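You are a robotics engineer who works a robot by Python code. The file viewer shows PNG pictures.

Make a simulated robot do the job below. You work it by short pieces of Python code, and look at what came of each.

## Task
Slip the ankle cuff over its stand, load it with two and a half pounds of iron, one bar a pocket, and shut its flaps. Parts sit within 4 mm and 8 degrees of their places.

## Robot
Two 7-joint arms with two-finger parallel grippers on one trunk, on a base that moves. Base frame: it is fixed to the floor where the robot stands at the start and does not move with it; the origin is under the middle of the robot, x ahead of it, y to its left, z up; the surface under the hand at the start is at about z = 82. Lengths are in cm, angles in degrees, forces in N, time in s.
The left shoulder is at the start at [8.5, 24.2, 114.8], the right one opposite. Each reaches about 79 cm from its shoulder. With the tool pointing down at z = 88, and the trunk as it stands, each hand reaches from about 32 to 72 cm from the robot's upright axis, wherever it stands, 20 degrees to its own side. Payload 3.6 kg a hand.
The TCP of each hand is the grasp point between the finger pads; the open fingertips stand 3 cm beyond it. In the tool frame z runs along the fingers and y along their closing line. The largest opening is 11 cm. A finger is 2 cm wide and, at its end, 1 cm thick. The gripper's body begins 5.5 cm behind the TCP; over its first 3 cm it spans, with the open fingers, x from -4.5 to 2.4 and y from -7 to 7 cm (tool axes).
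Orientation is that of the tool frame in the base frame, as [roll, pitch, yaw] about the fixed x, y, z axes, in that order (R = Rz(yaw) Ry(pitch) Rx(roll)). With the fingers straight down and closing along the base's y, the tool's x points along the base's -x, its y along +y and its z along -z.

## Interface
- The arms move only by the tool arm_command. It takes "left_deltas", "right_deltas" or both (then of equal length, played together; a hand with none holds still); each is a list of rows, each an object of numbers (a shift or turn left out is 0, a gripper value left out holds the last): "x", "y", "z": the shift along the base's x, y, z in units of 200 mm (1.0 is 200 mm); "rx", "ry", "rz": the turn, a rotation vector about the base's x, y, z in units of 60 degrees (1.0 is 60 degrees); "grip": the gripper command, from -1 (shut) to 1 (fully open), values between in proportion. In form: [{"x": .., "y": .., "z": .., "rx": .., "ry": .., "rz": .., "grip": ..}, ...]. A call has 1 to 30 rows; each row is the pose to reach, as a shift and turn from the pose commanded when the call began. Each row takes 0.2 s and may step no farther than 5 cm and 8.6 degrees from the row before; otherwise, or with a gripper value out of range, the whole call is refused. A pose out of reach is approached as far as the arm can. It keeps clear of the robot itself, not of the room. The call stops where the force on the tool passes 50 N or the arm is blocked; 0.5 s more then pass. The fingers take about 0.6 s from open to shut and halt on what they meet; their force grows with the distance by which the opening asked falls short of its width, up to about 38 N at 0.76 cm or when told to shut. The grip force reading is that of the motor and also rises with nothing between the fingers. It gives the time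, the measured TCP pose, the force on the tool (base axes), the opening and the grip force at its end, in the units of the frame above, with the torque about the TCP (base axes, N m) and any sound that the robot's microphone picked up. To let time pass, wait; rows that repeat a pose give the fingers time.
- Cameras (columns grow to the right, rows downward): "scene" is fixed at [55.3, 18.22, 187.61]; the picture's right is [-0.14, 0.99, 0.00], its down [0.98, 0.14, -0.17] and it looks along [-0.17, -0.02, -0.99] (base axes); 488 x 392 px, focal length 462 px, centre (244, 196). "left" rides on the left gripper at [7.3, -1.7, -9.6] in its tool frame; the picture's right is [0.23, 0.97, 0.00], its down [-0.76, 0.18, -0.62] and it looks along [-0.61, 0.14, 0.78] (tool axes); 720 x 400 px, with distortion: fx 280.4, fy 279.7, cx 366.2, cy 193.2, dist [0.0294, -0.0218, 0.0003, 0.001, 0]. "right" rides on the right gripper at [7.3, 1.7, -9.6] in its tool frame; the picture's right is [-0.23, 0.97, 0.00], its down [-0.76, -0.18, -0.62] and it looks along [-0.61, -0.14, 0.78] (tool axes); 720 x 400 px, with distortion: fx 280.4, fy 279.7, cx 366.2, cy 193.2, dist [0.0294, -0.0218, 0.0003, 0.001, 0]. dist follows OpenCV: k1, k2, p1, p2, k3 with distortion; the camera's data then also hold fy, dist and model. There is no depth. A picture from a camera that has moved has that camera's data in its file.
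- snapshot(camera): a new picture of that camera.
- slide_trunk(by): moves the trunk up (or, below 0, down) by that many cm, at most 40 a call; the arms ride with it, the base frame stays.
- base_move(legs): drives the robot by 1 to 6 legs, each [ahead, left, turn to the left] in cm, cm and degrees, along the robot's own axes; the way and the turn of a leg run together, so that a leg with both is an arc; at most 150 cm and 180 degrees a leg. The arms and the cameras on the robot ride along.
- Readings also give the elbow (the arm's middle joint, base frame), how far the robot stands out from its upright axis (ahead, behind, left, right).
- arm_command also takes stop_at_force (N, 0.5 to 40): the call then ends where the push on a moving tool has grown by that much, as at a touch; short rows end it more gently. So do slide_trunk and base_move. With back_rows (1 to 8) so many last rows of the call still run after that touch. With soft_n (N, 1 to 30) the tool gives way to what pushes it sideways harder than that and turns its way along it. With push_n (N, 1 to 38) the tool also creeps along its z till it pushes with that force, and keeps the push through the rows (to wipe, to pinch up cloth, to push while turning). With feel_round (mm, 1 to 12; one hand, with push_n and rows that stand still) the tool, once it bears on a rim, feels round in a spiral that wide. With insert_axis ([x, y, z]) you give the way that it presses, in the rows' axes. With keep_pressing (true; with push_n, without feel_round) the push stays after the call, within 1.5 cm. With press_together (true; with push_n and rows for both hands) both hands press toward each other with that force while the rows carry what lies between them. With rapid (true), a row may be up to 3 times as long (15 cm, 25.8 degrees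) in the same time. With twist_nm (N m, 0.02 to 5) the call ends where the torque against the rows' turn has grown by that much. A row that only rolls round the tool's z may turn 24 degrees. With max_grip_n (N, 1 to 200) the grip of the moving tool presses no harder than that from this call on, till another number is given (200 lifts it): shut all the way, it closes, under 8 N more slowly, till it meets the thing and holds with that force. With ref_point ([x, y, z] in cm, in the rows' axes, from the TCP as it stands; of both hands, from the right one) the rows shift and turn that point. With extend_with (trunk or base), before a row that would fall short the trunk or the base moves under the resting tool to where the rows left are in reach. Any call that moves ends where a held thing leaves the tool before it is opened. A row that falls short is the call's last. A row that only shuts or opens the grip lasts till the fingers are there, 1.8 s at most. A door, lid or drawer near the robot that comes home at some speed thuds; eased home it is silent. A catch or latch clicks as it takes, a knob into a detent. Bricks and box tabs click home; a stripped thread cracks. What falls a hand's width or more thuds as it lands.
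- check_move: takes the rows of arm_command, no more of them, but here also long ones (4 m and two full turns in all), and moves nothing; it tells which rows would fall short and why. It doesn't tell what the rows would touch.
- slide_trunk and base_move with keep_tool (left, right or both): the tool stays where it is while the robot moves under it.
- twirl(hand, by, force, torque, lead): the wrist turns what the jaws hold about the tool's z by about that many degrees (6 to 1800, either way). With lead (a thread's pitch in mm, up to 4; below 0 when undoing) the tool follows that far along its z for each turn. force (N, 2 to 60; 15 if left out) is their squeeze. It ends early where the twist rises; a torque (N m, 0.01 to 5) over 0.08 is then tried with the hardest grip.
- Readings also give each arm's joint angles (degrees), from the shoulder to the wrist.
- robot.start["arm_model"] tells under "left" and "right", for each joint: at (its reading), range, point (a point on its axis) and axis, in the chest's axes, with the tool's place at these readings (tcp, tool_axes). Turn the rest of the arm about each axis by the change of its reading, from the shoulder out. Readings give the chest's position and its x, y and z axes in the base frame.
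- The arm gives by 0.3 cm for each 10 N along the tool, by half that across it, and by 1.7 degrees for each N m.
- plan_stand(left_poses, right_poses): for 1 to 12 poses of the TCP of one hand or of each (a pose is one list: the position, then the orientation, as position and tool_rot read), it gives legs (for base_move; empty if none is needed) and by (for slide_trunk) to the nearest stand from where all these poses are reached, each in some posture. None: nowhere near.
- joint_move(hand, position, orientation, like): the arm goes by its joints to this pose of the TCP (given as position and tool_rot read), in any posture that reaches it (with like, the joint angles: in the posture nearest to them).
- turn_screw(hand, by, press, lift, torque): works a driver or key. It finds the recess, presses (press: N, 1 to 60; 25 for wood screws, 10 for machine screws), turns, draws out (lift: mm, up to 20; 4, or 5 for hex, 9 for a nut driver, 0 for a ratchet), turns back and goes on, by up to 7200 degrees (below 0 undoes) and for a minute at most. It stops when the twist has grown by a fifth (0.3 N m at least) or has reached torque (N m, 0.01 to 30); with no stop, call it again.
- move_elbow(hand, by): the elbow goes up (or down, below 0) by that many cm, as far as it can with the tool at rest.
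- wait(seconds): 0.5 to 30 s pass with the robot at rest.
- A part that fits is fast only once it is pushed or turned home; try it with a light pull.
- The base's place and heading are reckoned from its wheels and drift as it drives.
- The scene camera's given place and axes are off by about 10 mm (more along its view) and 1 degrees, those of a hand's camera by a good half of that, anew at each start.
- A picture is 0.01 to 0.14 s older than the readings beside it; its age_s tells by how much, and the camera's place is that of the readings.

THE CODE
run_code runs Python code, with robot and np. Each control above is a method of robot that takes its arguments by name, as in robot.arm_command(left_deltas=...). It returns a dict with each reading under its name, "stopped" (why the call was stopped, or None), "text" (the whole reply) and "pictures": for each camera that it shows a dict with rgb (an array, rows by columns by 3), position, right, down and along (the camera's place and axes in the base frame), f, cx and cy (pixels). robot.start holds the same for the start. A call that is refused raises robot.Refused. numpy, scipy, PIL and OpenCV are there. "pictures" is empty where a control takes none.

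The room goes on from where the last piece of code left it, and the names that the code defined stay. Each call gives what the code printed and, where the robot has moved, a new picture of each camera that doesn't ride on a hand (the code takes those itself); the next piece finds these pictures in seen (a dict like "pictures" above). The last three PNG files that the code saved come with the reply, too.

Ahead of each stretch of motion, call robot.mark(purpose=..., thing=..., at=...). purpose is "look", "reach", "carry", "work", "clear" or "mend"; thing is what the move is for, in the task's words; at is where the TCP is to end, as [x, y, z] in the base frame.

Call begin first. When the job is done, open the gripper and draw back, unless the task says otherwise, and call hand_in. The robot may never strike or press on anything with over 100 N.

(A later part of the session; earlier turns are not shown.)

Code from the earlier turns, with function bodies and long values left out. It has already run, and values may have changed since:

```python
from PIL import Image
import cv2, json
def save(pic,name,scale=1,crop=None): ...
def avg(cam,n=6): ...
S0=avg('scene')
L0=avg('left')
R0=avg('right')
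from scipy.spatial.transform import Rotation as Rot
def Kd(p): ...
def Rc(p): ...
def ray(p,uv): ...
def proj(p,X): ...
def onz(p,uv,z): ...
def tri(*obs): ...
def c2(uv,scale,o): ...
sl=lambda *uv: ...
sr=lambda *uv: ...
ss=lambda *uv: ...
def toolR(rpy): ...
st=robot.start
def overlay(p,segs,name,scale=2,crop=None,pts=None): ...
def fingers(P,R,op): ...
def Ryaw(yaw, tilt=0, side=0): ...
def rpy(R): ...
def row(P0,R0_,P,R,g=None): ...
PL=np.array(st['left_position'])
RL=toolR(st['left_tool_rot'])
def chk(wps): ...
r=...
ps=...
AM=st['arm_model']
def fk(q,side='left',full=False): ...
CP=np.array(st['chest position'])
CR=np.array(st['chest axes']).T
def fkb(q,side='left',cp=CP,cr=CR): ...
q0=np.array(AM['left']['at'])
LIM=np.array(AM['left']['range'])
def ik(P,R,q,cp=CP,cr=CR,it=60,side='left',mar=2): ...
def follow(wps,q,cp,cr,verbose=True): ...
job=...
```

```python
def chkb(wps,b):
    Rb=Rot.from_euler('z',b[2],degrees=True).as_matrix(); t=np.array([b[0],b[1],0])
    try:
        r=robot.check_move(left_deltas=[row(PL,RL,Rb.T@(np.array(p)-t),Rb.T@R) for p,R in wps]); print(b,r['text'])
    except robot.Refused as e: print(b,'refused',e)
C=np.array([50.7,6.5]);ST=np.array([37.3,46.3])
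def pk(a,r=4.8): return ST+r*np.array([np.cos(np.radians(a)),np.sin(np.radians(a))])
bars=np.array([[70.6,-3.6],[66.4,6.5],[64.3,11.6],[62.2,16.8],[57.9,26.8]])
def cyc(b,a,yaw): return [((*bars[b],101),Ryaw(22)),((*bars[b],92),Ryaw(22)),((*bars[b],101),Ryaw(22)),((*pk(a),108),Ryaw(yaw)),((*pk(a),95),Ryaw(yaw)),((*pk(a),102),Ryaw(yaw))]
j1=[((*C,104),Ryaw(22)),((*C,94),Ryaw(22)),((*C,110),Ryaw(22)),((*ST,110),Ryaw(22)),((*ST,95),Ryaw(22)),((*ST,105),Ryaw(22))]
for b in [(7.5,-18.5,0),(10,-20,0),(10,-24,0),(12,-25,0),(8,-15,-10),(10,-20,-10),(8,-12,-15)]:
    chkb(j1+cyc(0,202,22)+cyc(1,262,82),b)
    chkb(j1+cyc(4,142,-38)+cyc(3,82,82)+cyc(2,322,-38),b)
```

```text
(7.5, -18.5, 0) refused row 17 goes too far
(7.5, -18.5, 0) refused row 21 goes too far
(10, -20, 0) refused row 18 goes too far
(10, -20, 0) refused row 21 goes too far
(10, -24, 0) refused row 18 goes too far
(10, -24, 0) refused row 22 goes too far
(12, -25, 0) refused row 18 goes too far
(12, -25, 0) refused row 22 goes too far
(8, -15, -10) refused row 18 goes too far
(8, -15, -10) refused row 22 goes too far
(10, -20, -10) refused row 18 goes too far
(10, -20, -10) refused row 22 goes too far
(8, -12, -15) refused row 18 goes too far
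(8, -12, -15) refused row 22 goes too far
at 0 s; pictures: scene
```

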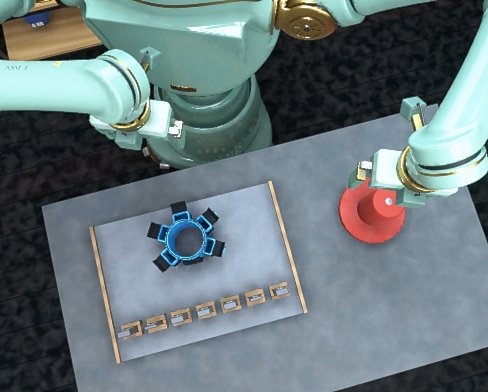

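```python
for b in [(7.5,-18.5,0),(10,-20,0),(10,-24,0),(12,-25,0),(8,-15,-10),(10,-20,-10),(8,-12,-15)]:
    chkb(j1+cyc(0,202,22),b)
    chkb(j1+cyc(1,262,82),b)
    chkb(j1+cyc(2,322,-38),b)
    print()
```

```text
(7.5, -18.5, 0) every row is in reach
(7.5, -18.5, 0) every row is in reach
(7.5, -18.5, 0) every row is in reach

(10, -20, 0) every row is in reach
(10, -20, 0) every row is in reach
(10, -20, 0) every row is in reach

(10, -24, 0) every row is in reach
(10, -24, 0) every row is in reach
(10, -24, 0) every row is in reach

(12, -25, 0) every row is in reach
(12, -25, 0) every row is in reach
(12, -25, 0) every row is in reach

(8, -15, -10) every row is in reach
(8, -15, -10) every row is in reach
(8, -15, -10) every row is in reach

(10, -20, -10) every row is in reach
(10, -20, -10) every row is in reach
(10, -20, -10) every row is in reach

(8, -12, -15) every row is in reach
(8, -12, -15) every row is in reach
(8, -12, -15) every row is in reach
at 0 s; pictures: scene
```

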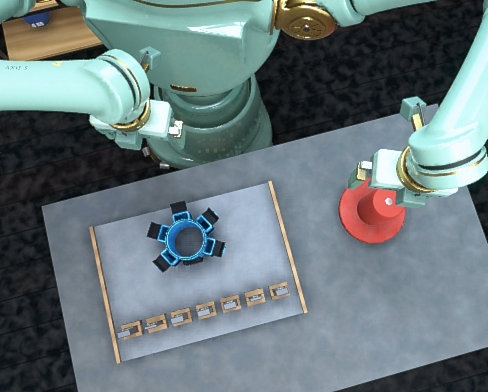

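```python
save(S0,'s.png',5,(0,0,290,210))
for z in (0,20,40,60,80): print(z,[onz(S0,uv,z) for uv in [(100,45),(0,65),(215,168),(145,152),(272,130)]])
print(onz(R0,[(0,0),(150,0),(0,100),(350,0)],0))
```

```text
0 [array([-33.83, -57.93,   0.  ]), array([-18.58, -98.99,   0.  ]), array([13.47,  0.07,  0.  ]), array([ 10.82, -29.98,   0.  ]), array([-6.18, 21.4 ,  0.  ])]
20 [array([-24.32, -49.82,  20.  ]), array([-10.7 , -86.49,  20.  ]), array([17.93,  2.01, 20.  ]), array([ 15.56, -24.84,  20.  ]), array([ 0.37, 21.06, 20.  ])]
40 [array([-14.82, -41.7 ,  40.  ]), array([ -2.83, -74.  ,  40.  ]), array([22.39,  3.94, 40.  ]), array([ 20.3, -19.7,  40. ]), array([ 6.93, 20.72, 40.  ])]
60 [array([ -5.32, -33.58,  60.  ]), array([  5.05, -61.5 ,  60.  ]), array([26.85,  5.88, 60.  ]), array([ 25.05, -14.57,  60.  ]), array([13.48, 20.38, 60.  ])]
80 [array([  4.18, -25.46,  80.  ]), array([ 12.93, -49.01,  80.  ]), array([31.31,  7.81, 80.  ]), array([29.79, -9.43, 80.  ]), array([20.04, 20.04, 80.  ])]
[[   0.52 -133.76    0.  ]
 [  18.3   -76.11   -0.  ]
 [  32.59 -169.14    0.  ]
 [  34.72   -6.35    0.  ]]
at 0 s; pictures: s.png
```

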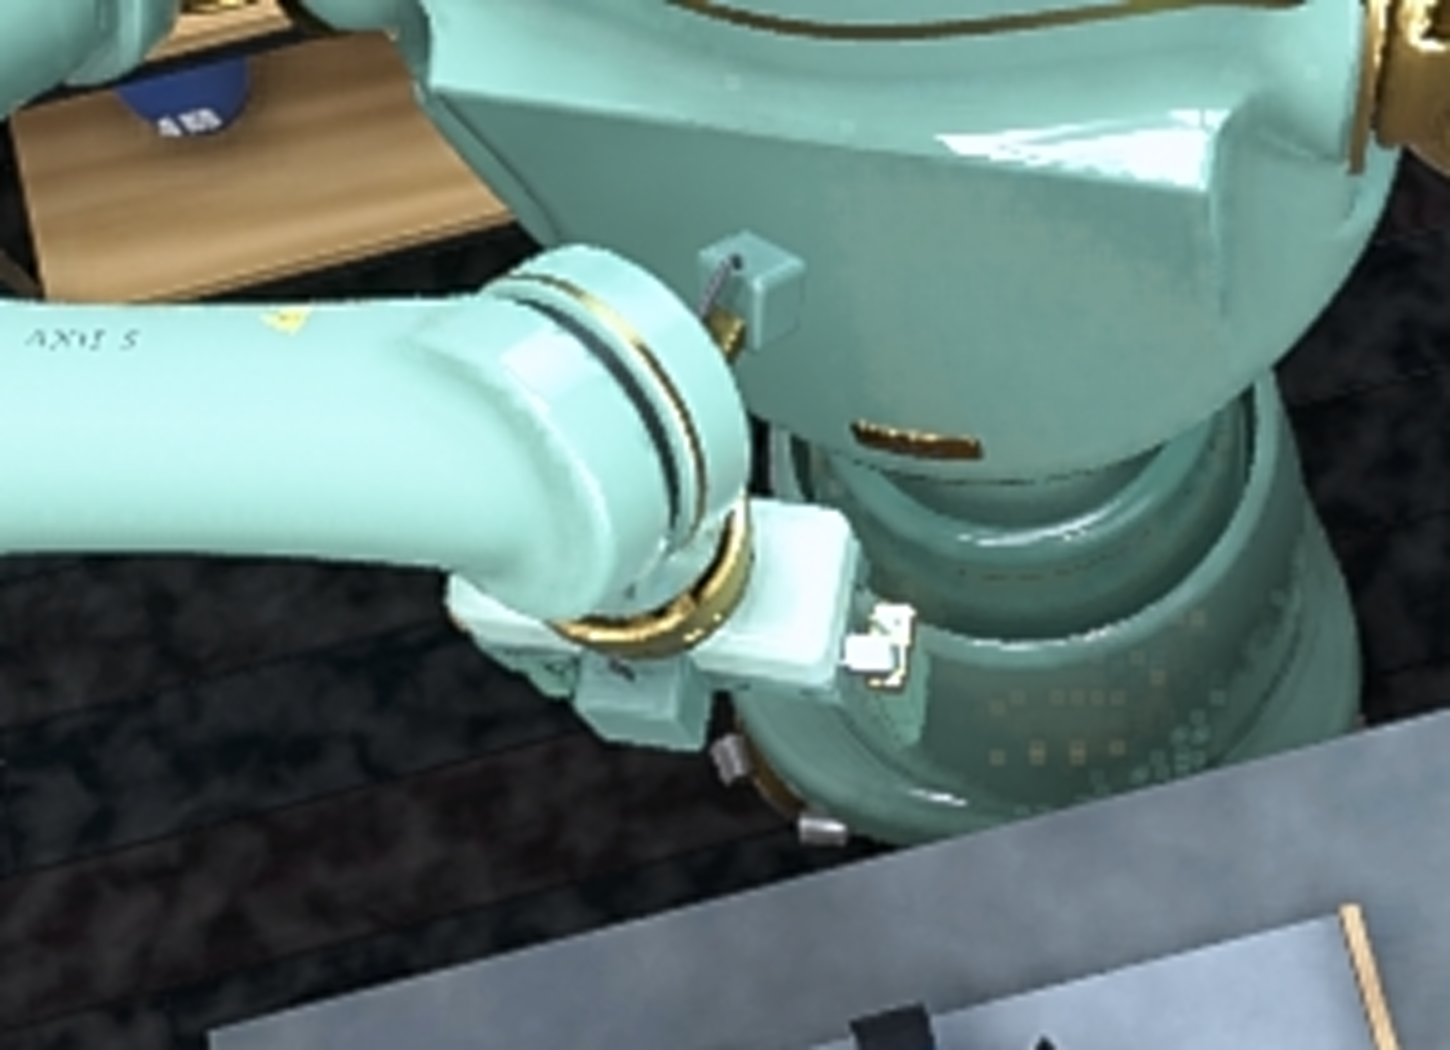

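```python
robot.mark(purpose='reach',thing='ankle cuff',at=[50.7,6.5,93.8])
last=robot.base_move(legs=[[8.3,-20,0]]); print(last['text'])
VIEWS={}
def shot(name,cam='left',n=4):
    p=avg(cam,n)
    if cam!='scene':
        p['P']=np.array(last[cam+'_position']);p['R']=toolR(last[cam+'_tool_rot']);p['op']=last[cam+'_opening']
    p['cam']=cam; VIEWS[name]=p; return p
for nm,p,c in (('L0',L0,'left'),('R0',R0,'right')):
    p['P']=np.array(st[c+'_position']);p['R']=toolR(st[c+'_tool_rot']);p['op']=11;p['cam']=c;VIEWS[nm]=p
S0['cam']='scene';VIEWS['S0']=S0
L1=shot('L1');R1=shot('R1','right');S1=shot('S1','scene')
save(L1,'l.png',2);save(R1,'r.png',2)
```

```text
clock: 2.0
left_position: [46.82, 19.73, 115.7]
left_tool_rot: [179.9, 0.0, 179.7]
left_contact_force: [0.0, -0.4, 0.2]
left_torque: [0.0, 0.01, -0.01]
left_opening: 10.99
left_gripper_force: 0.1
left_joint angles: [12.4, 126.5, 9.8, 108.9, 162.2, -106.9, 55.0]
left_elbow: [19.02, 28.18, 133.87]
right_position: [42.79, -21.24, 112.44]
right_tool_rot: [179.9, -0.1, 179.5]
right_contact_force: [0.2, 0.6, 0.0]
right_torque: [0.04, 0.01, 0.03]
right_opening: 10.98
right_gripper_force: 0.0
right_joint angles: [128.3, 14.7, -85.6, 110.1, -96.7, 111.0, -119.2]
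right_elbow: [43.4, -50.18, 129.5]
trunk travel left (down, up): [-26.5, 49.8]
robot x, y, heading: [8.17, -20.98, -0.4]
stands out: [44.4, 31.4, 56.5, 34.7]
chest position: [14.59, -20.64, 115.13]
chest axes: [[0.9834, -0.0079, -0.1814], [0.0082, 1.0, 0.0007], [0.1814, -0.0021, 0.9834]]
at 2 s; pictures: scene, l.png, r.png
```

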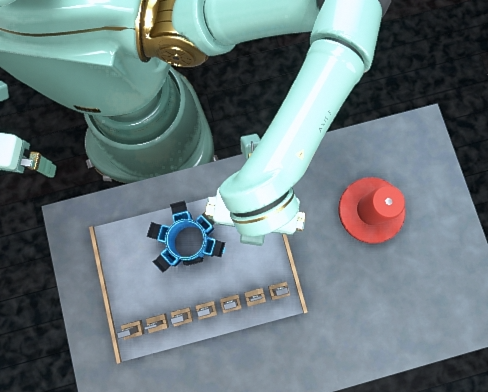

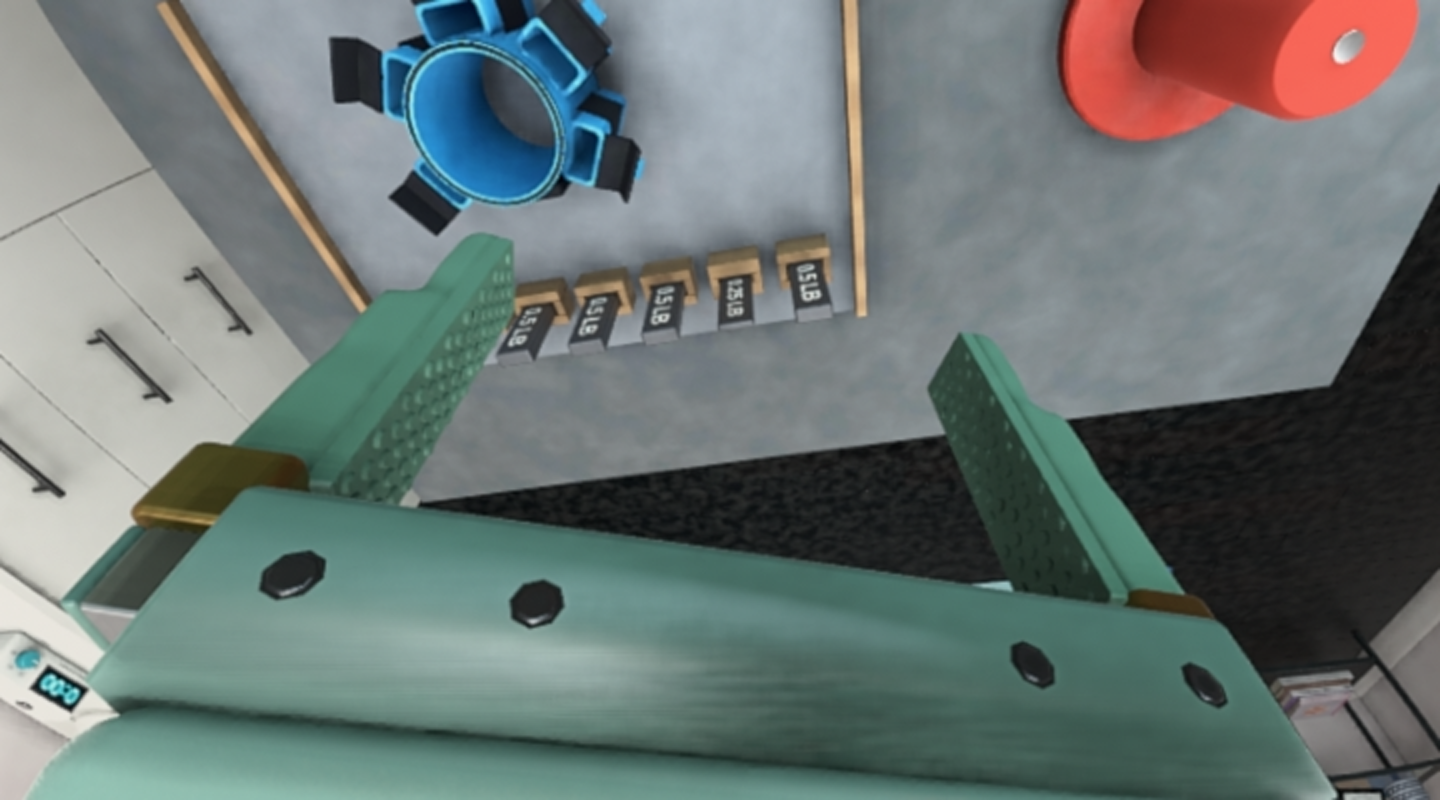

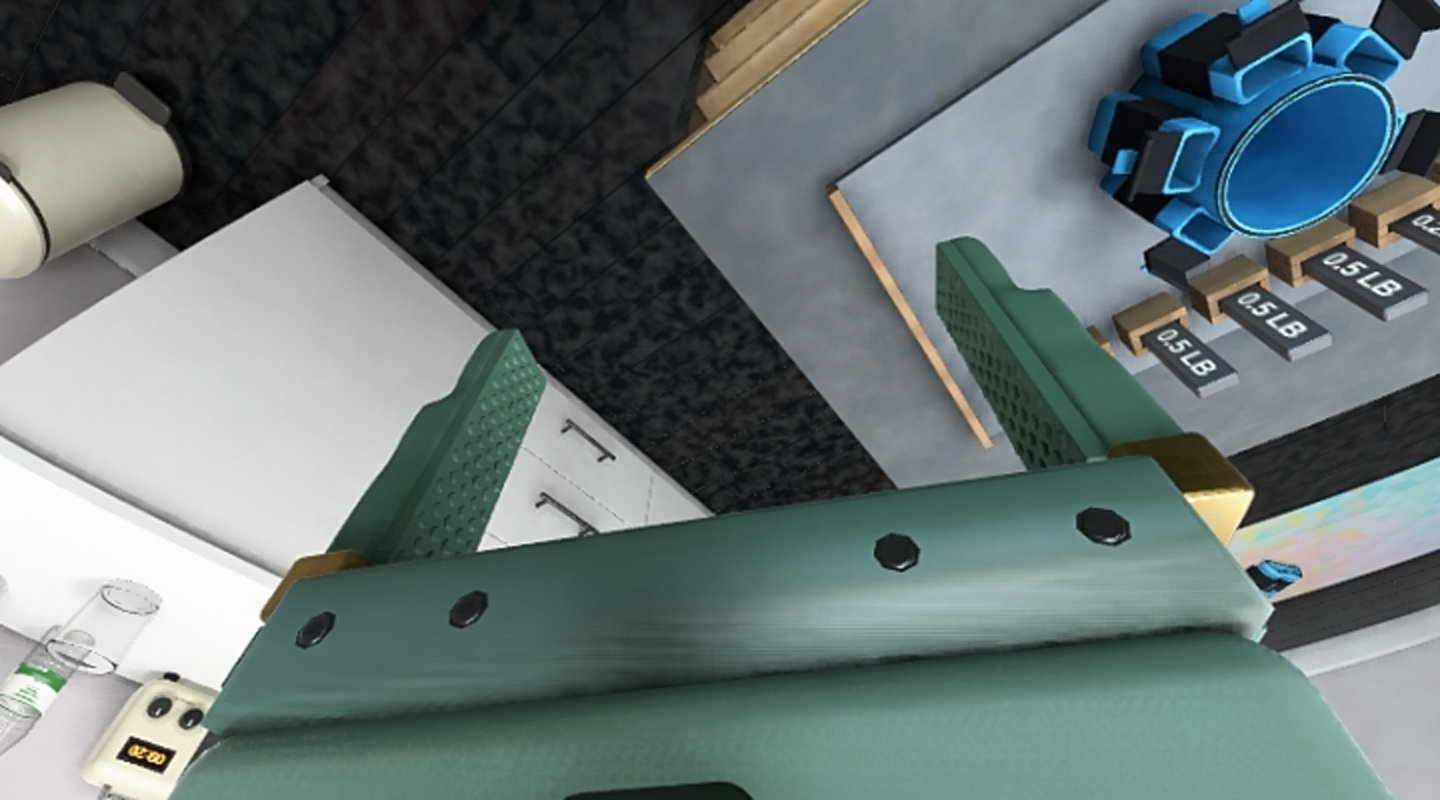

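```python
CMD={'P':np.array(last['left_position']),'R':toolR(last['left_tool_rot']),'g':1.0}
def gr(op): return op/11*2-1
def mkpath(wps,v=4.0,w=7.5,rad=3.0,minrows=2):
    # wps: list of (P,R,grip or None); rounded corners, eased ends
    Ps=[CMD['P']]+[np.array(x[0],float) for x in wps]; Rs=[CMD['R']]+[x[1] for x in wps]; gs=[CMD['g']]
    for x in wps: gs.append(x[2] if len(x)>2 and x[2] is not None else gs[-1])
    V=[np.r_[Ps[0],0,0,0,gs[0]]]
    for P,R,g in zip(Ps[1:],Rs[1:],gs[1:]): V.append(np.r_[P,Rot.from_matrix(R@Rs[0].T).as_rotvec(degrees=True),g])
    V=np.array(V)
    def cost(d): return np.maximum(np.maximum(np.linalg.norm(d[...,:3],axis=-1)/v,np.linalg.norm(d[...,3:6],axis=-1)/w),1e-6)
    D=[V[0]]
    for i in range(1,len(V)-1):
        la=np.linalg.norm(V[i,:3]-V[i-1,:3])+1e-6; lb=np.linalg.norm(V[i+1,:3]-V[i,:3])+1e-6
        r=rad[i-1] if np.ndim(rad) else rad
        a=V[i]+(V[i-1]-V[i])*min(r/la,.5); b=V[i]+(V[i+1]-V[i])*min(r/lb,.5)
        for t in np.linspace(0,1,9): D.append((1-t)**2*a+2*t*(1-t)*V[i]+t*t*b)
    D.append(V[-1]); D=np.array(D)
    s=np.r_[0,np.cumsum(cost(np.diff(D,axis=0)))]; L=s[-1]
    n=max(int(np.ceil(L+1.5)),minrows)
    vel=np.minimum(1,np.minimum((np.arange(n)+1)/2.2,(n-np.arange(n))/2.8)); u=np.cumsum(vel)/vel.sum()*L
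    return [np.array([np.interp(x,s,D[:,k]) for k in range(7)]) for x in u]
def torows(path):
    return [dict(x=float((p[0]-CMD['P'][0])/20),y=float((p[1]-CMD['P'][1])/20),z=float((p[2]-CMD['P'][2])/20),rx=float(p[3]/60),ry=float(p[4]/60),rz=float(p[5]/60),grip=float(np.clip(p[6],-1,1))) for p in path]
def brief(r):
    print('t',r['clock'],'P',r['left_position'],'rot',r['left_tool_rot'],'F',r['left_contact_force'],'T',r['left_torque'],'op',r['left_opening'],'gf',r['left_gripper_force'],'q',r['left_joint angles'],'chest',r['chest position'],'stopped',r['stopped'])
    known=('clock','left_','right_','trunk travel','robot x','stands out','chest ')
    for l in r['text'].split('\n'):
        if not l.startswith(known): print('   >>',l)
def run(path,check=True,**kw):
    global last
    rows=torows(path)
    if check:
        t=robot.check_move(left_deltas=rows)['text']
        if 'every row is in reach' not in t: raise RuntimeError(t)
    r=robot.arm_command(left_deltas=rows,**kw); last=r; e=path[-1]
    if r['stopped'] is None and not any(k in kw for k in('push_n','soft_n')):
        CMD['P']=e[:3].copy(); CMD['R']=Rot.from_rotvec(e[3:6],degrees=True).as_matrix()@CMD['R']
    else:
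        CMD['P']=np.array(r['left_position']); CMD['R']=toolR(r['left_tool_rot'])
    CMD['g']=float(e[6]); brief(r); return r
def go(wps,v=4.0,w=7.5,rad=3.0,hold=0,minrows=2,**kw):
    p=mkpath(wps,v,w,rad,minrows); p+= [p[-1]]*hold; return run(p,**kw)
go([((49.0,7.5,104),Ryaw(22.5),1.0)])
L2=shot('L2');R2=shot('R2','right');S2=shot('S2','scene')
save(L2,'l.png',2);save(R1,'r.png',12,(605,260,670,315));save(R2,'r2.png',2)
```

```text
t 3.6 P [48.88, 7.8, 103.98] rot [180.0, -0.2, -157.6] F [0.2, -0.8, 0.4] T [-0.03, -0.01, 0.02] op 10.99 gf 0.1 q [-14.4, 133.7, 25.2, 123.6, 142.7, -76.1, 89.6] chest [14.45, -20.56, 115.1] stopped None
   >> left joints allow a turn about the tool's z of: [290.0, -90.0]
at 4 s; pictures: scene, l.png, r.png, r2.png
```

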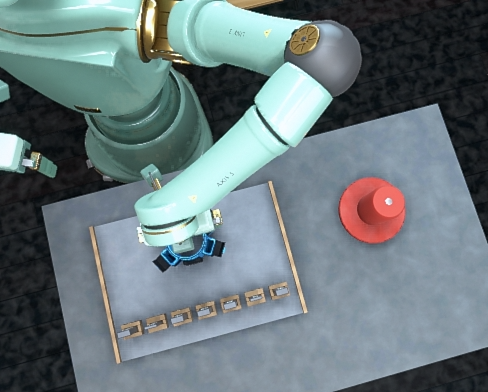

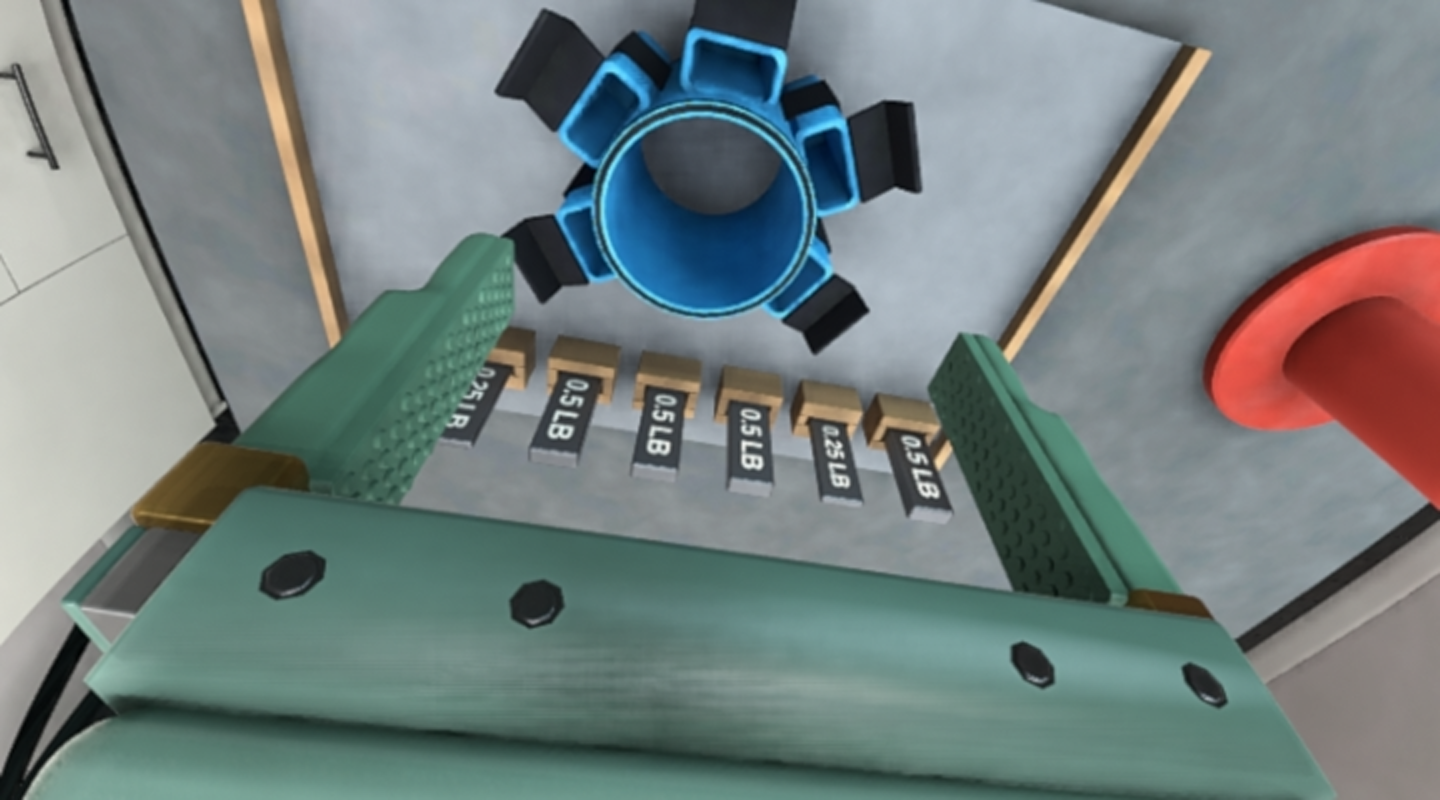

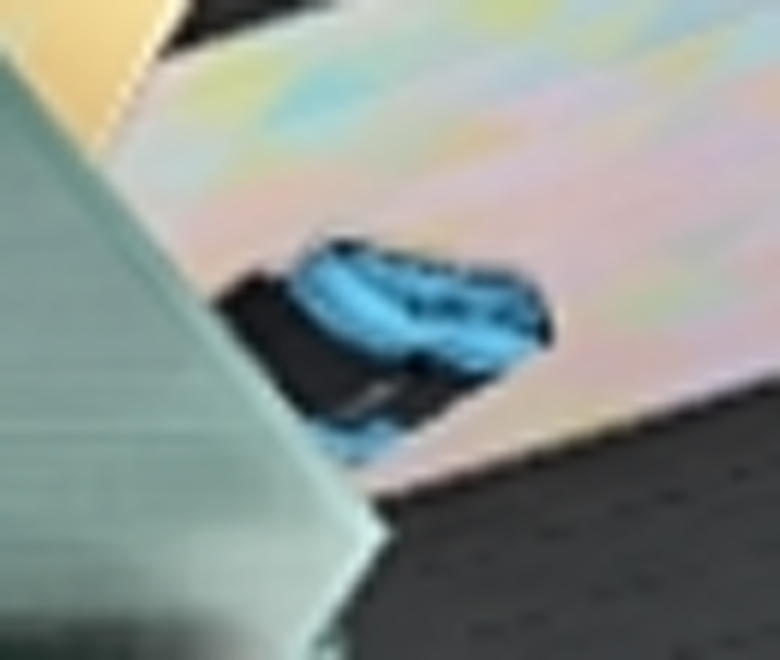

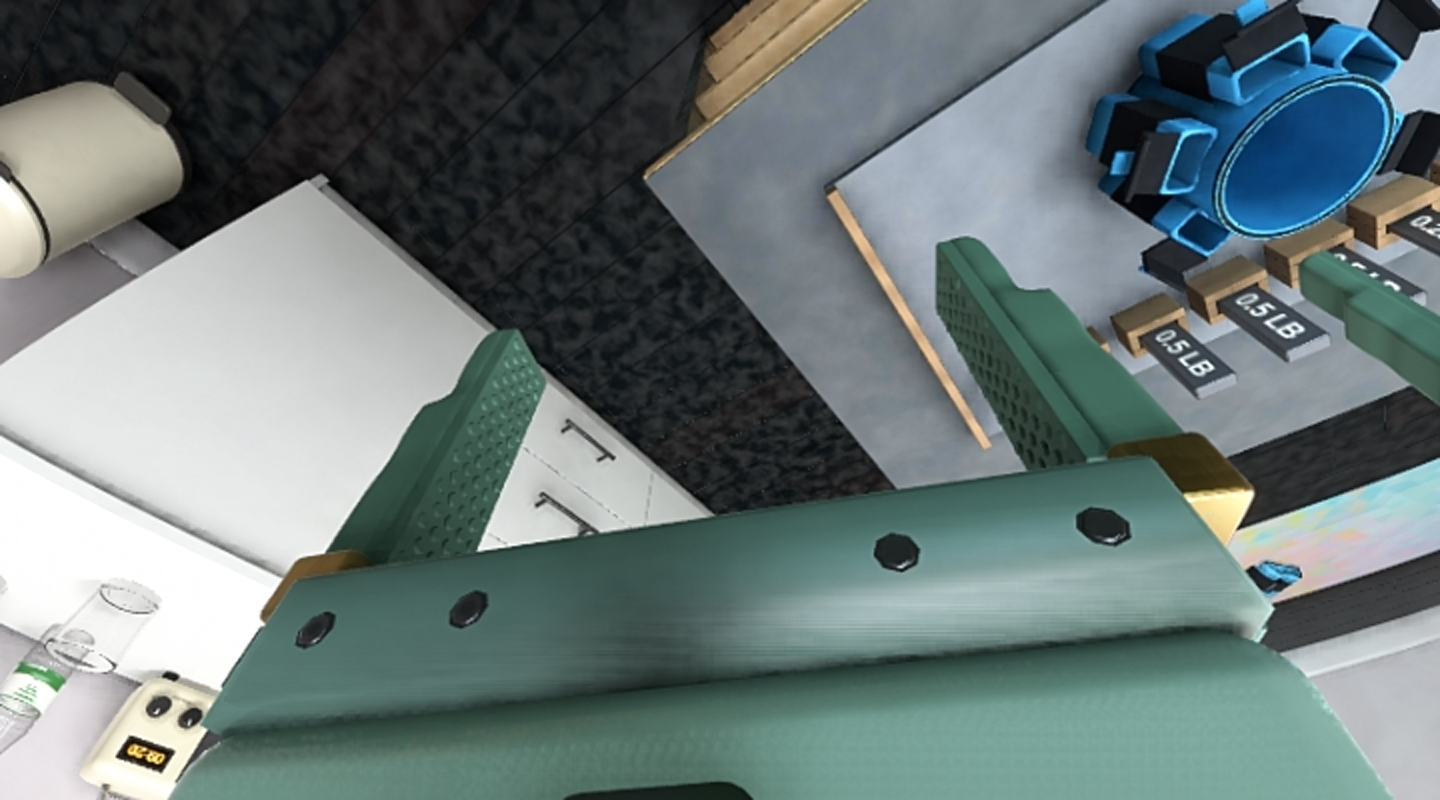

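```python
def zoom(p,name,crop,scale,gamma=0.7,grid=10):
    x0,y0,x1,y1=crop; a=p['rgb'][y0:y1,x0:x1].astype(np.float32)/255
    a=cv2.resize(a,None,fx=scale,fy=scale,interpolation=cv2.INTER_CUBIC).clip(0,1)**gamma
    a=(a*255).astype(np.uint8).copy(); Image.fromarray(a).save(name)
zoom(L2,'a.png',(240,0,470,185),6,.6); zoom(L1,'b.png',(155,0,335,125),8,.6); zoom(R1,'c.png',(535,0,720,145),8,.6)
```

```text
at 4 s; pictures: a.png, b.png, c.png
```

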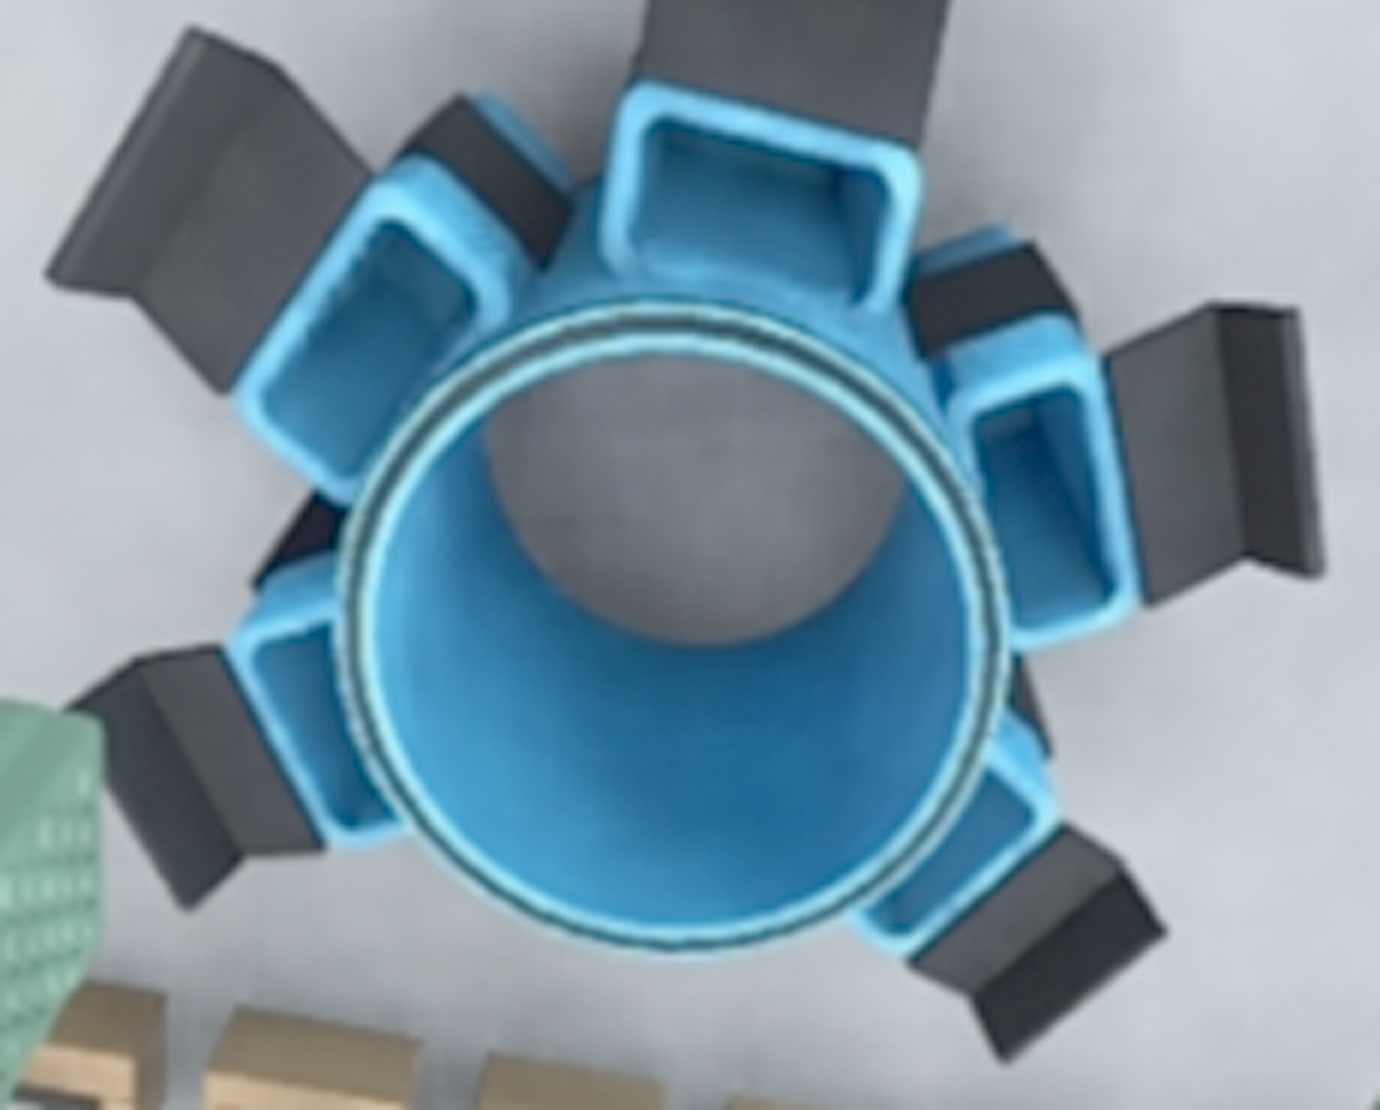

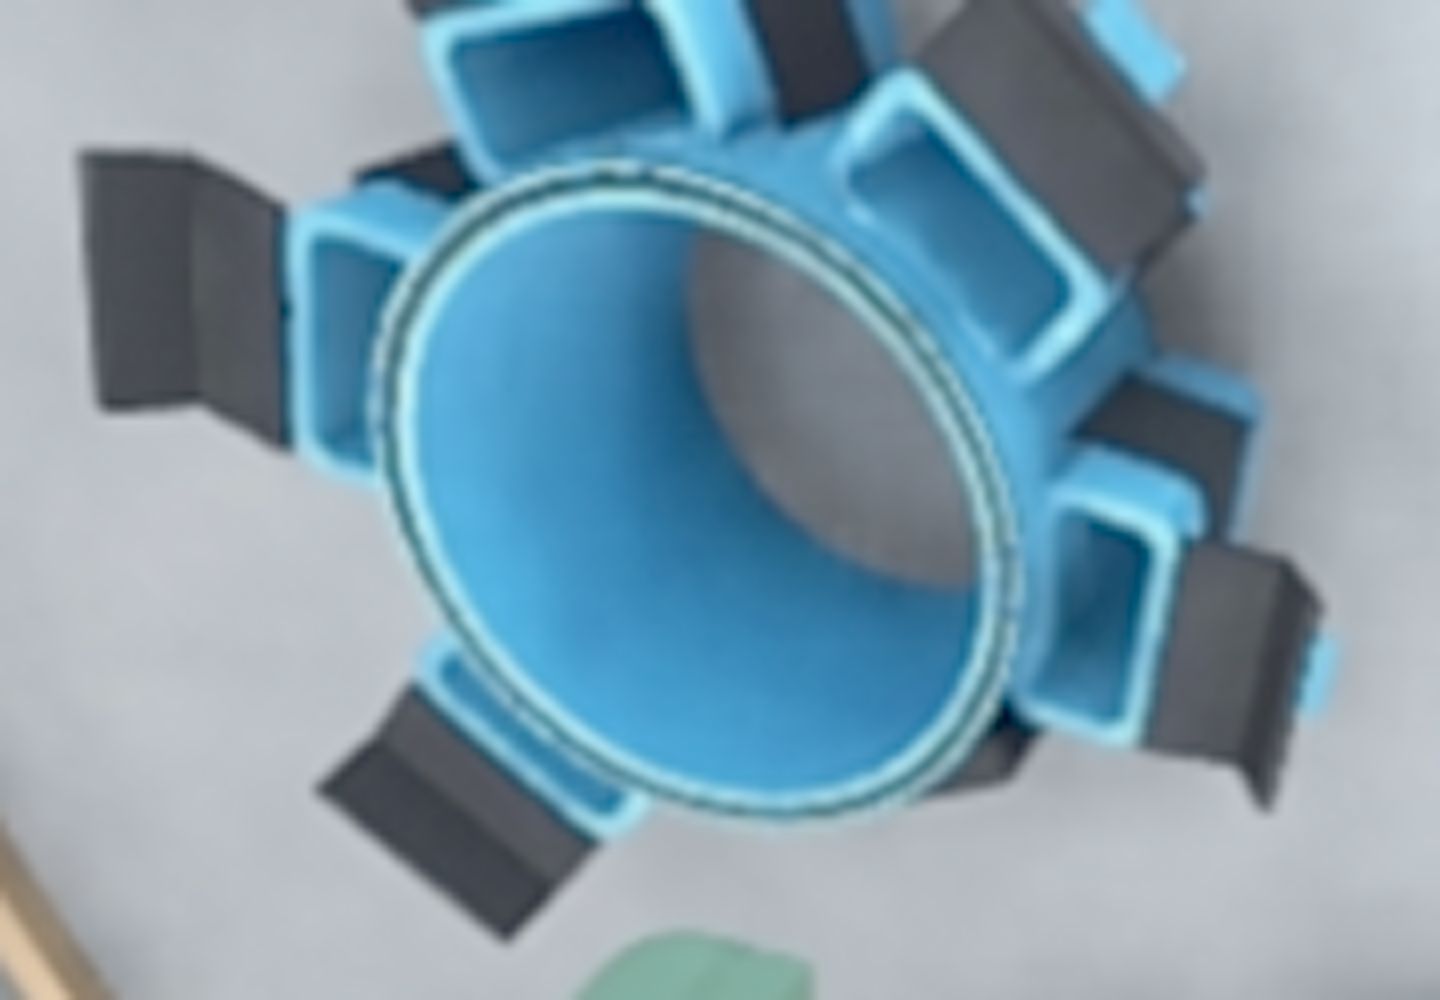

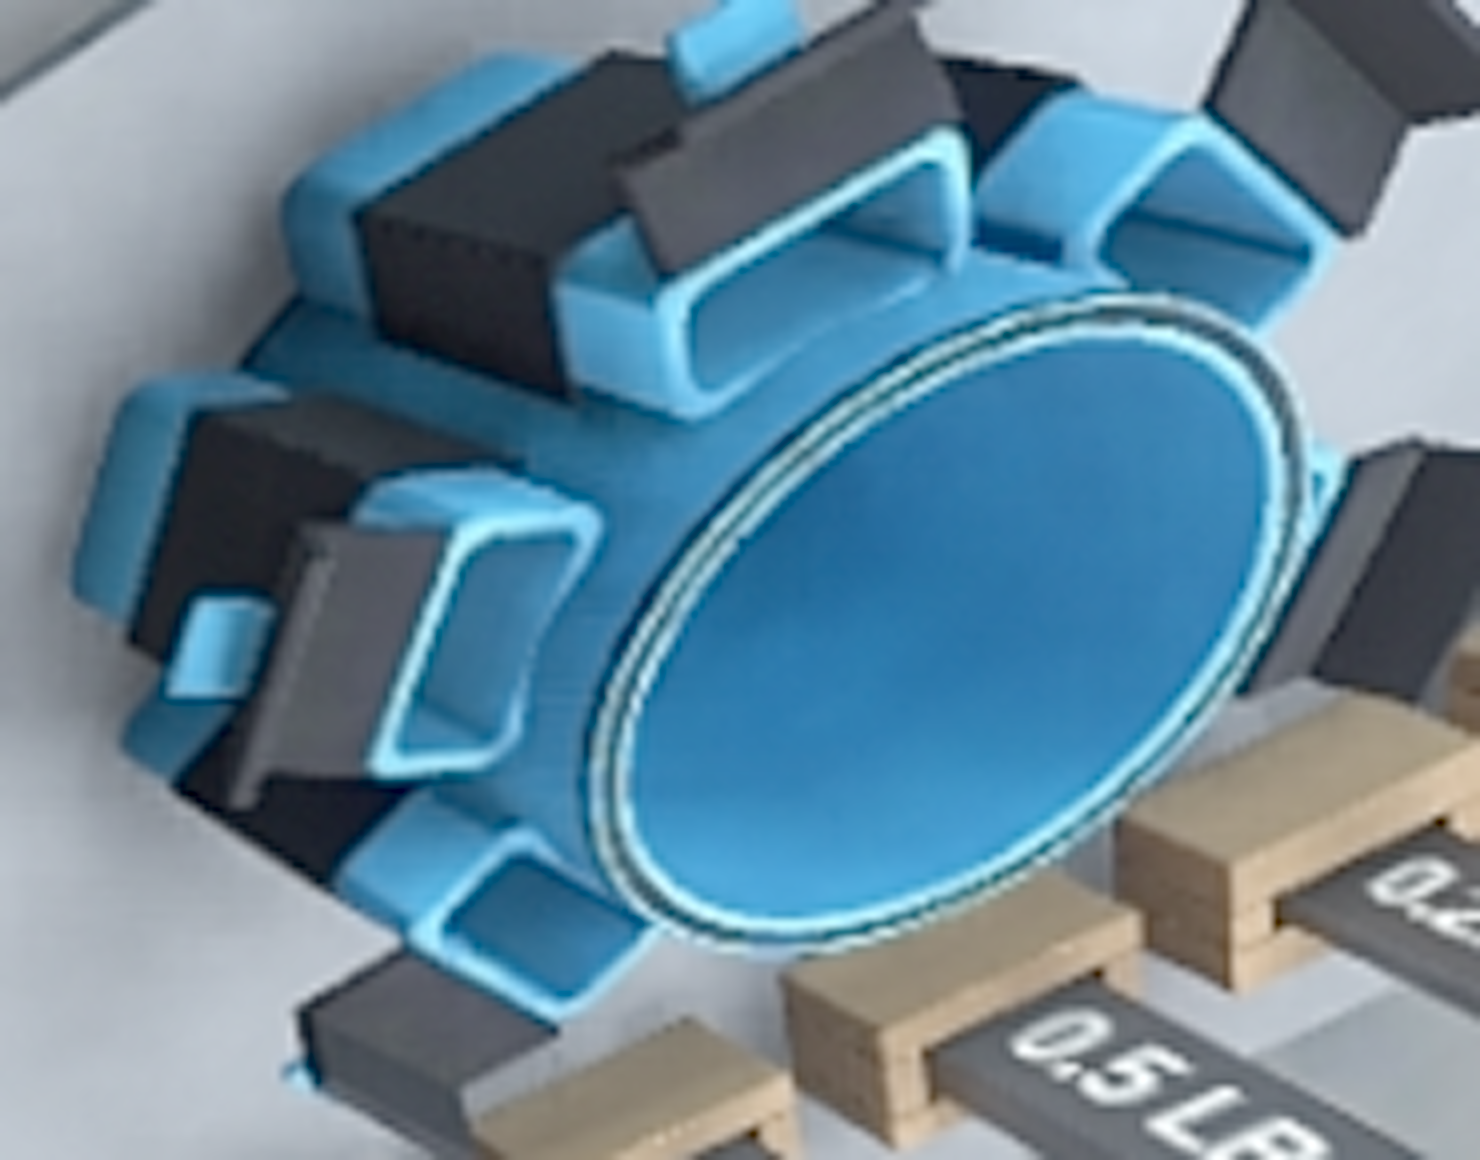

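```python
zoom(L2,'a.png',(210,150,520,275),5,.7); zoom(L1,'b.png',(235,105,445,195),7,.7); zoom(R1,'c.png',(480,100,720,235),6,.7)
```

```text
at 4 s; pictures: a.png, b.png, c.png
```

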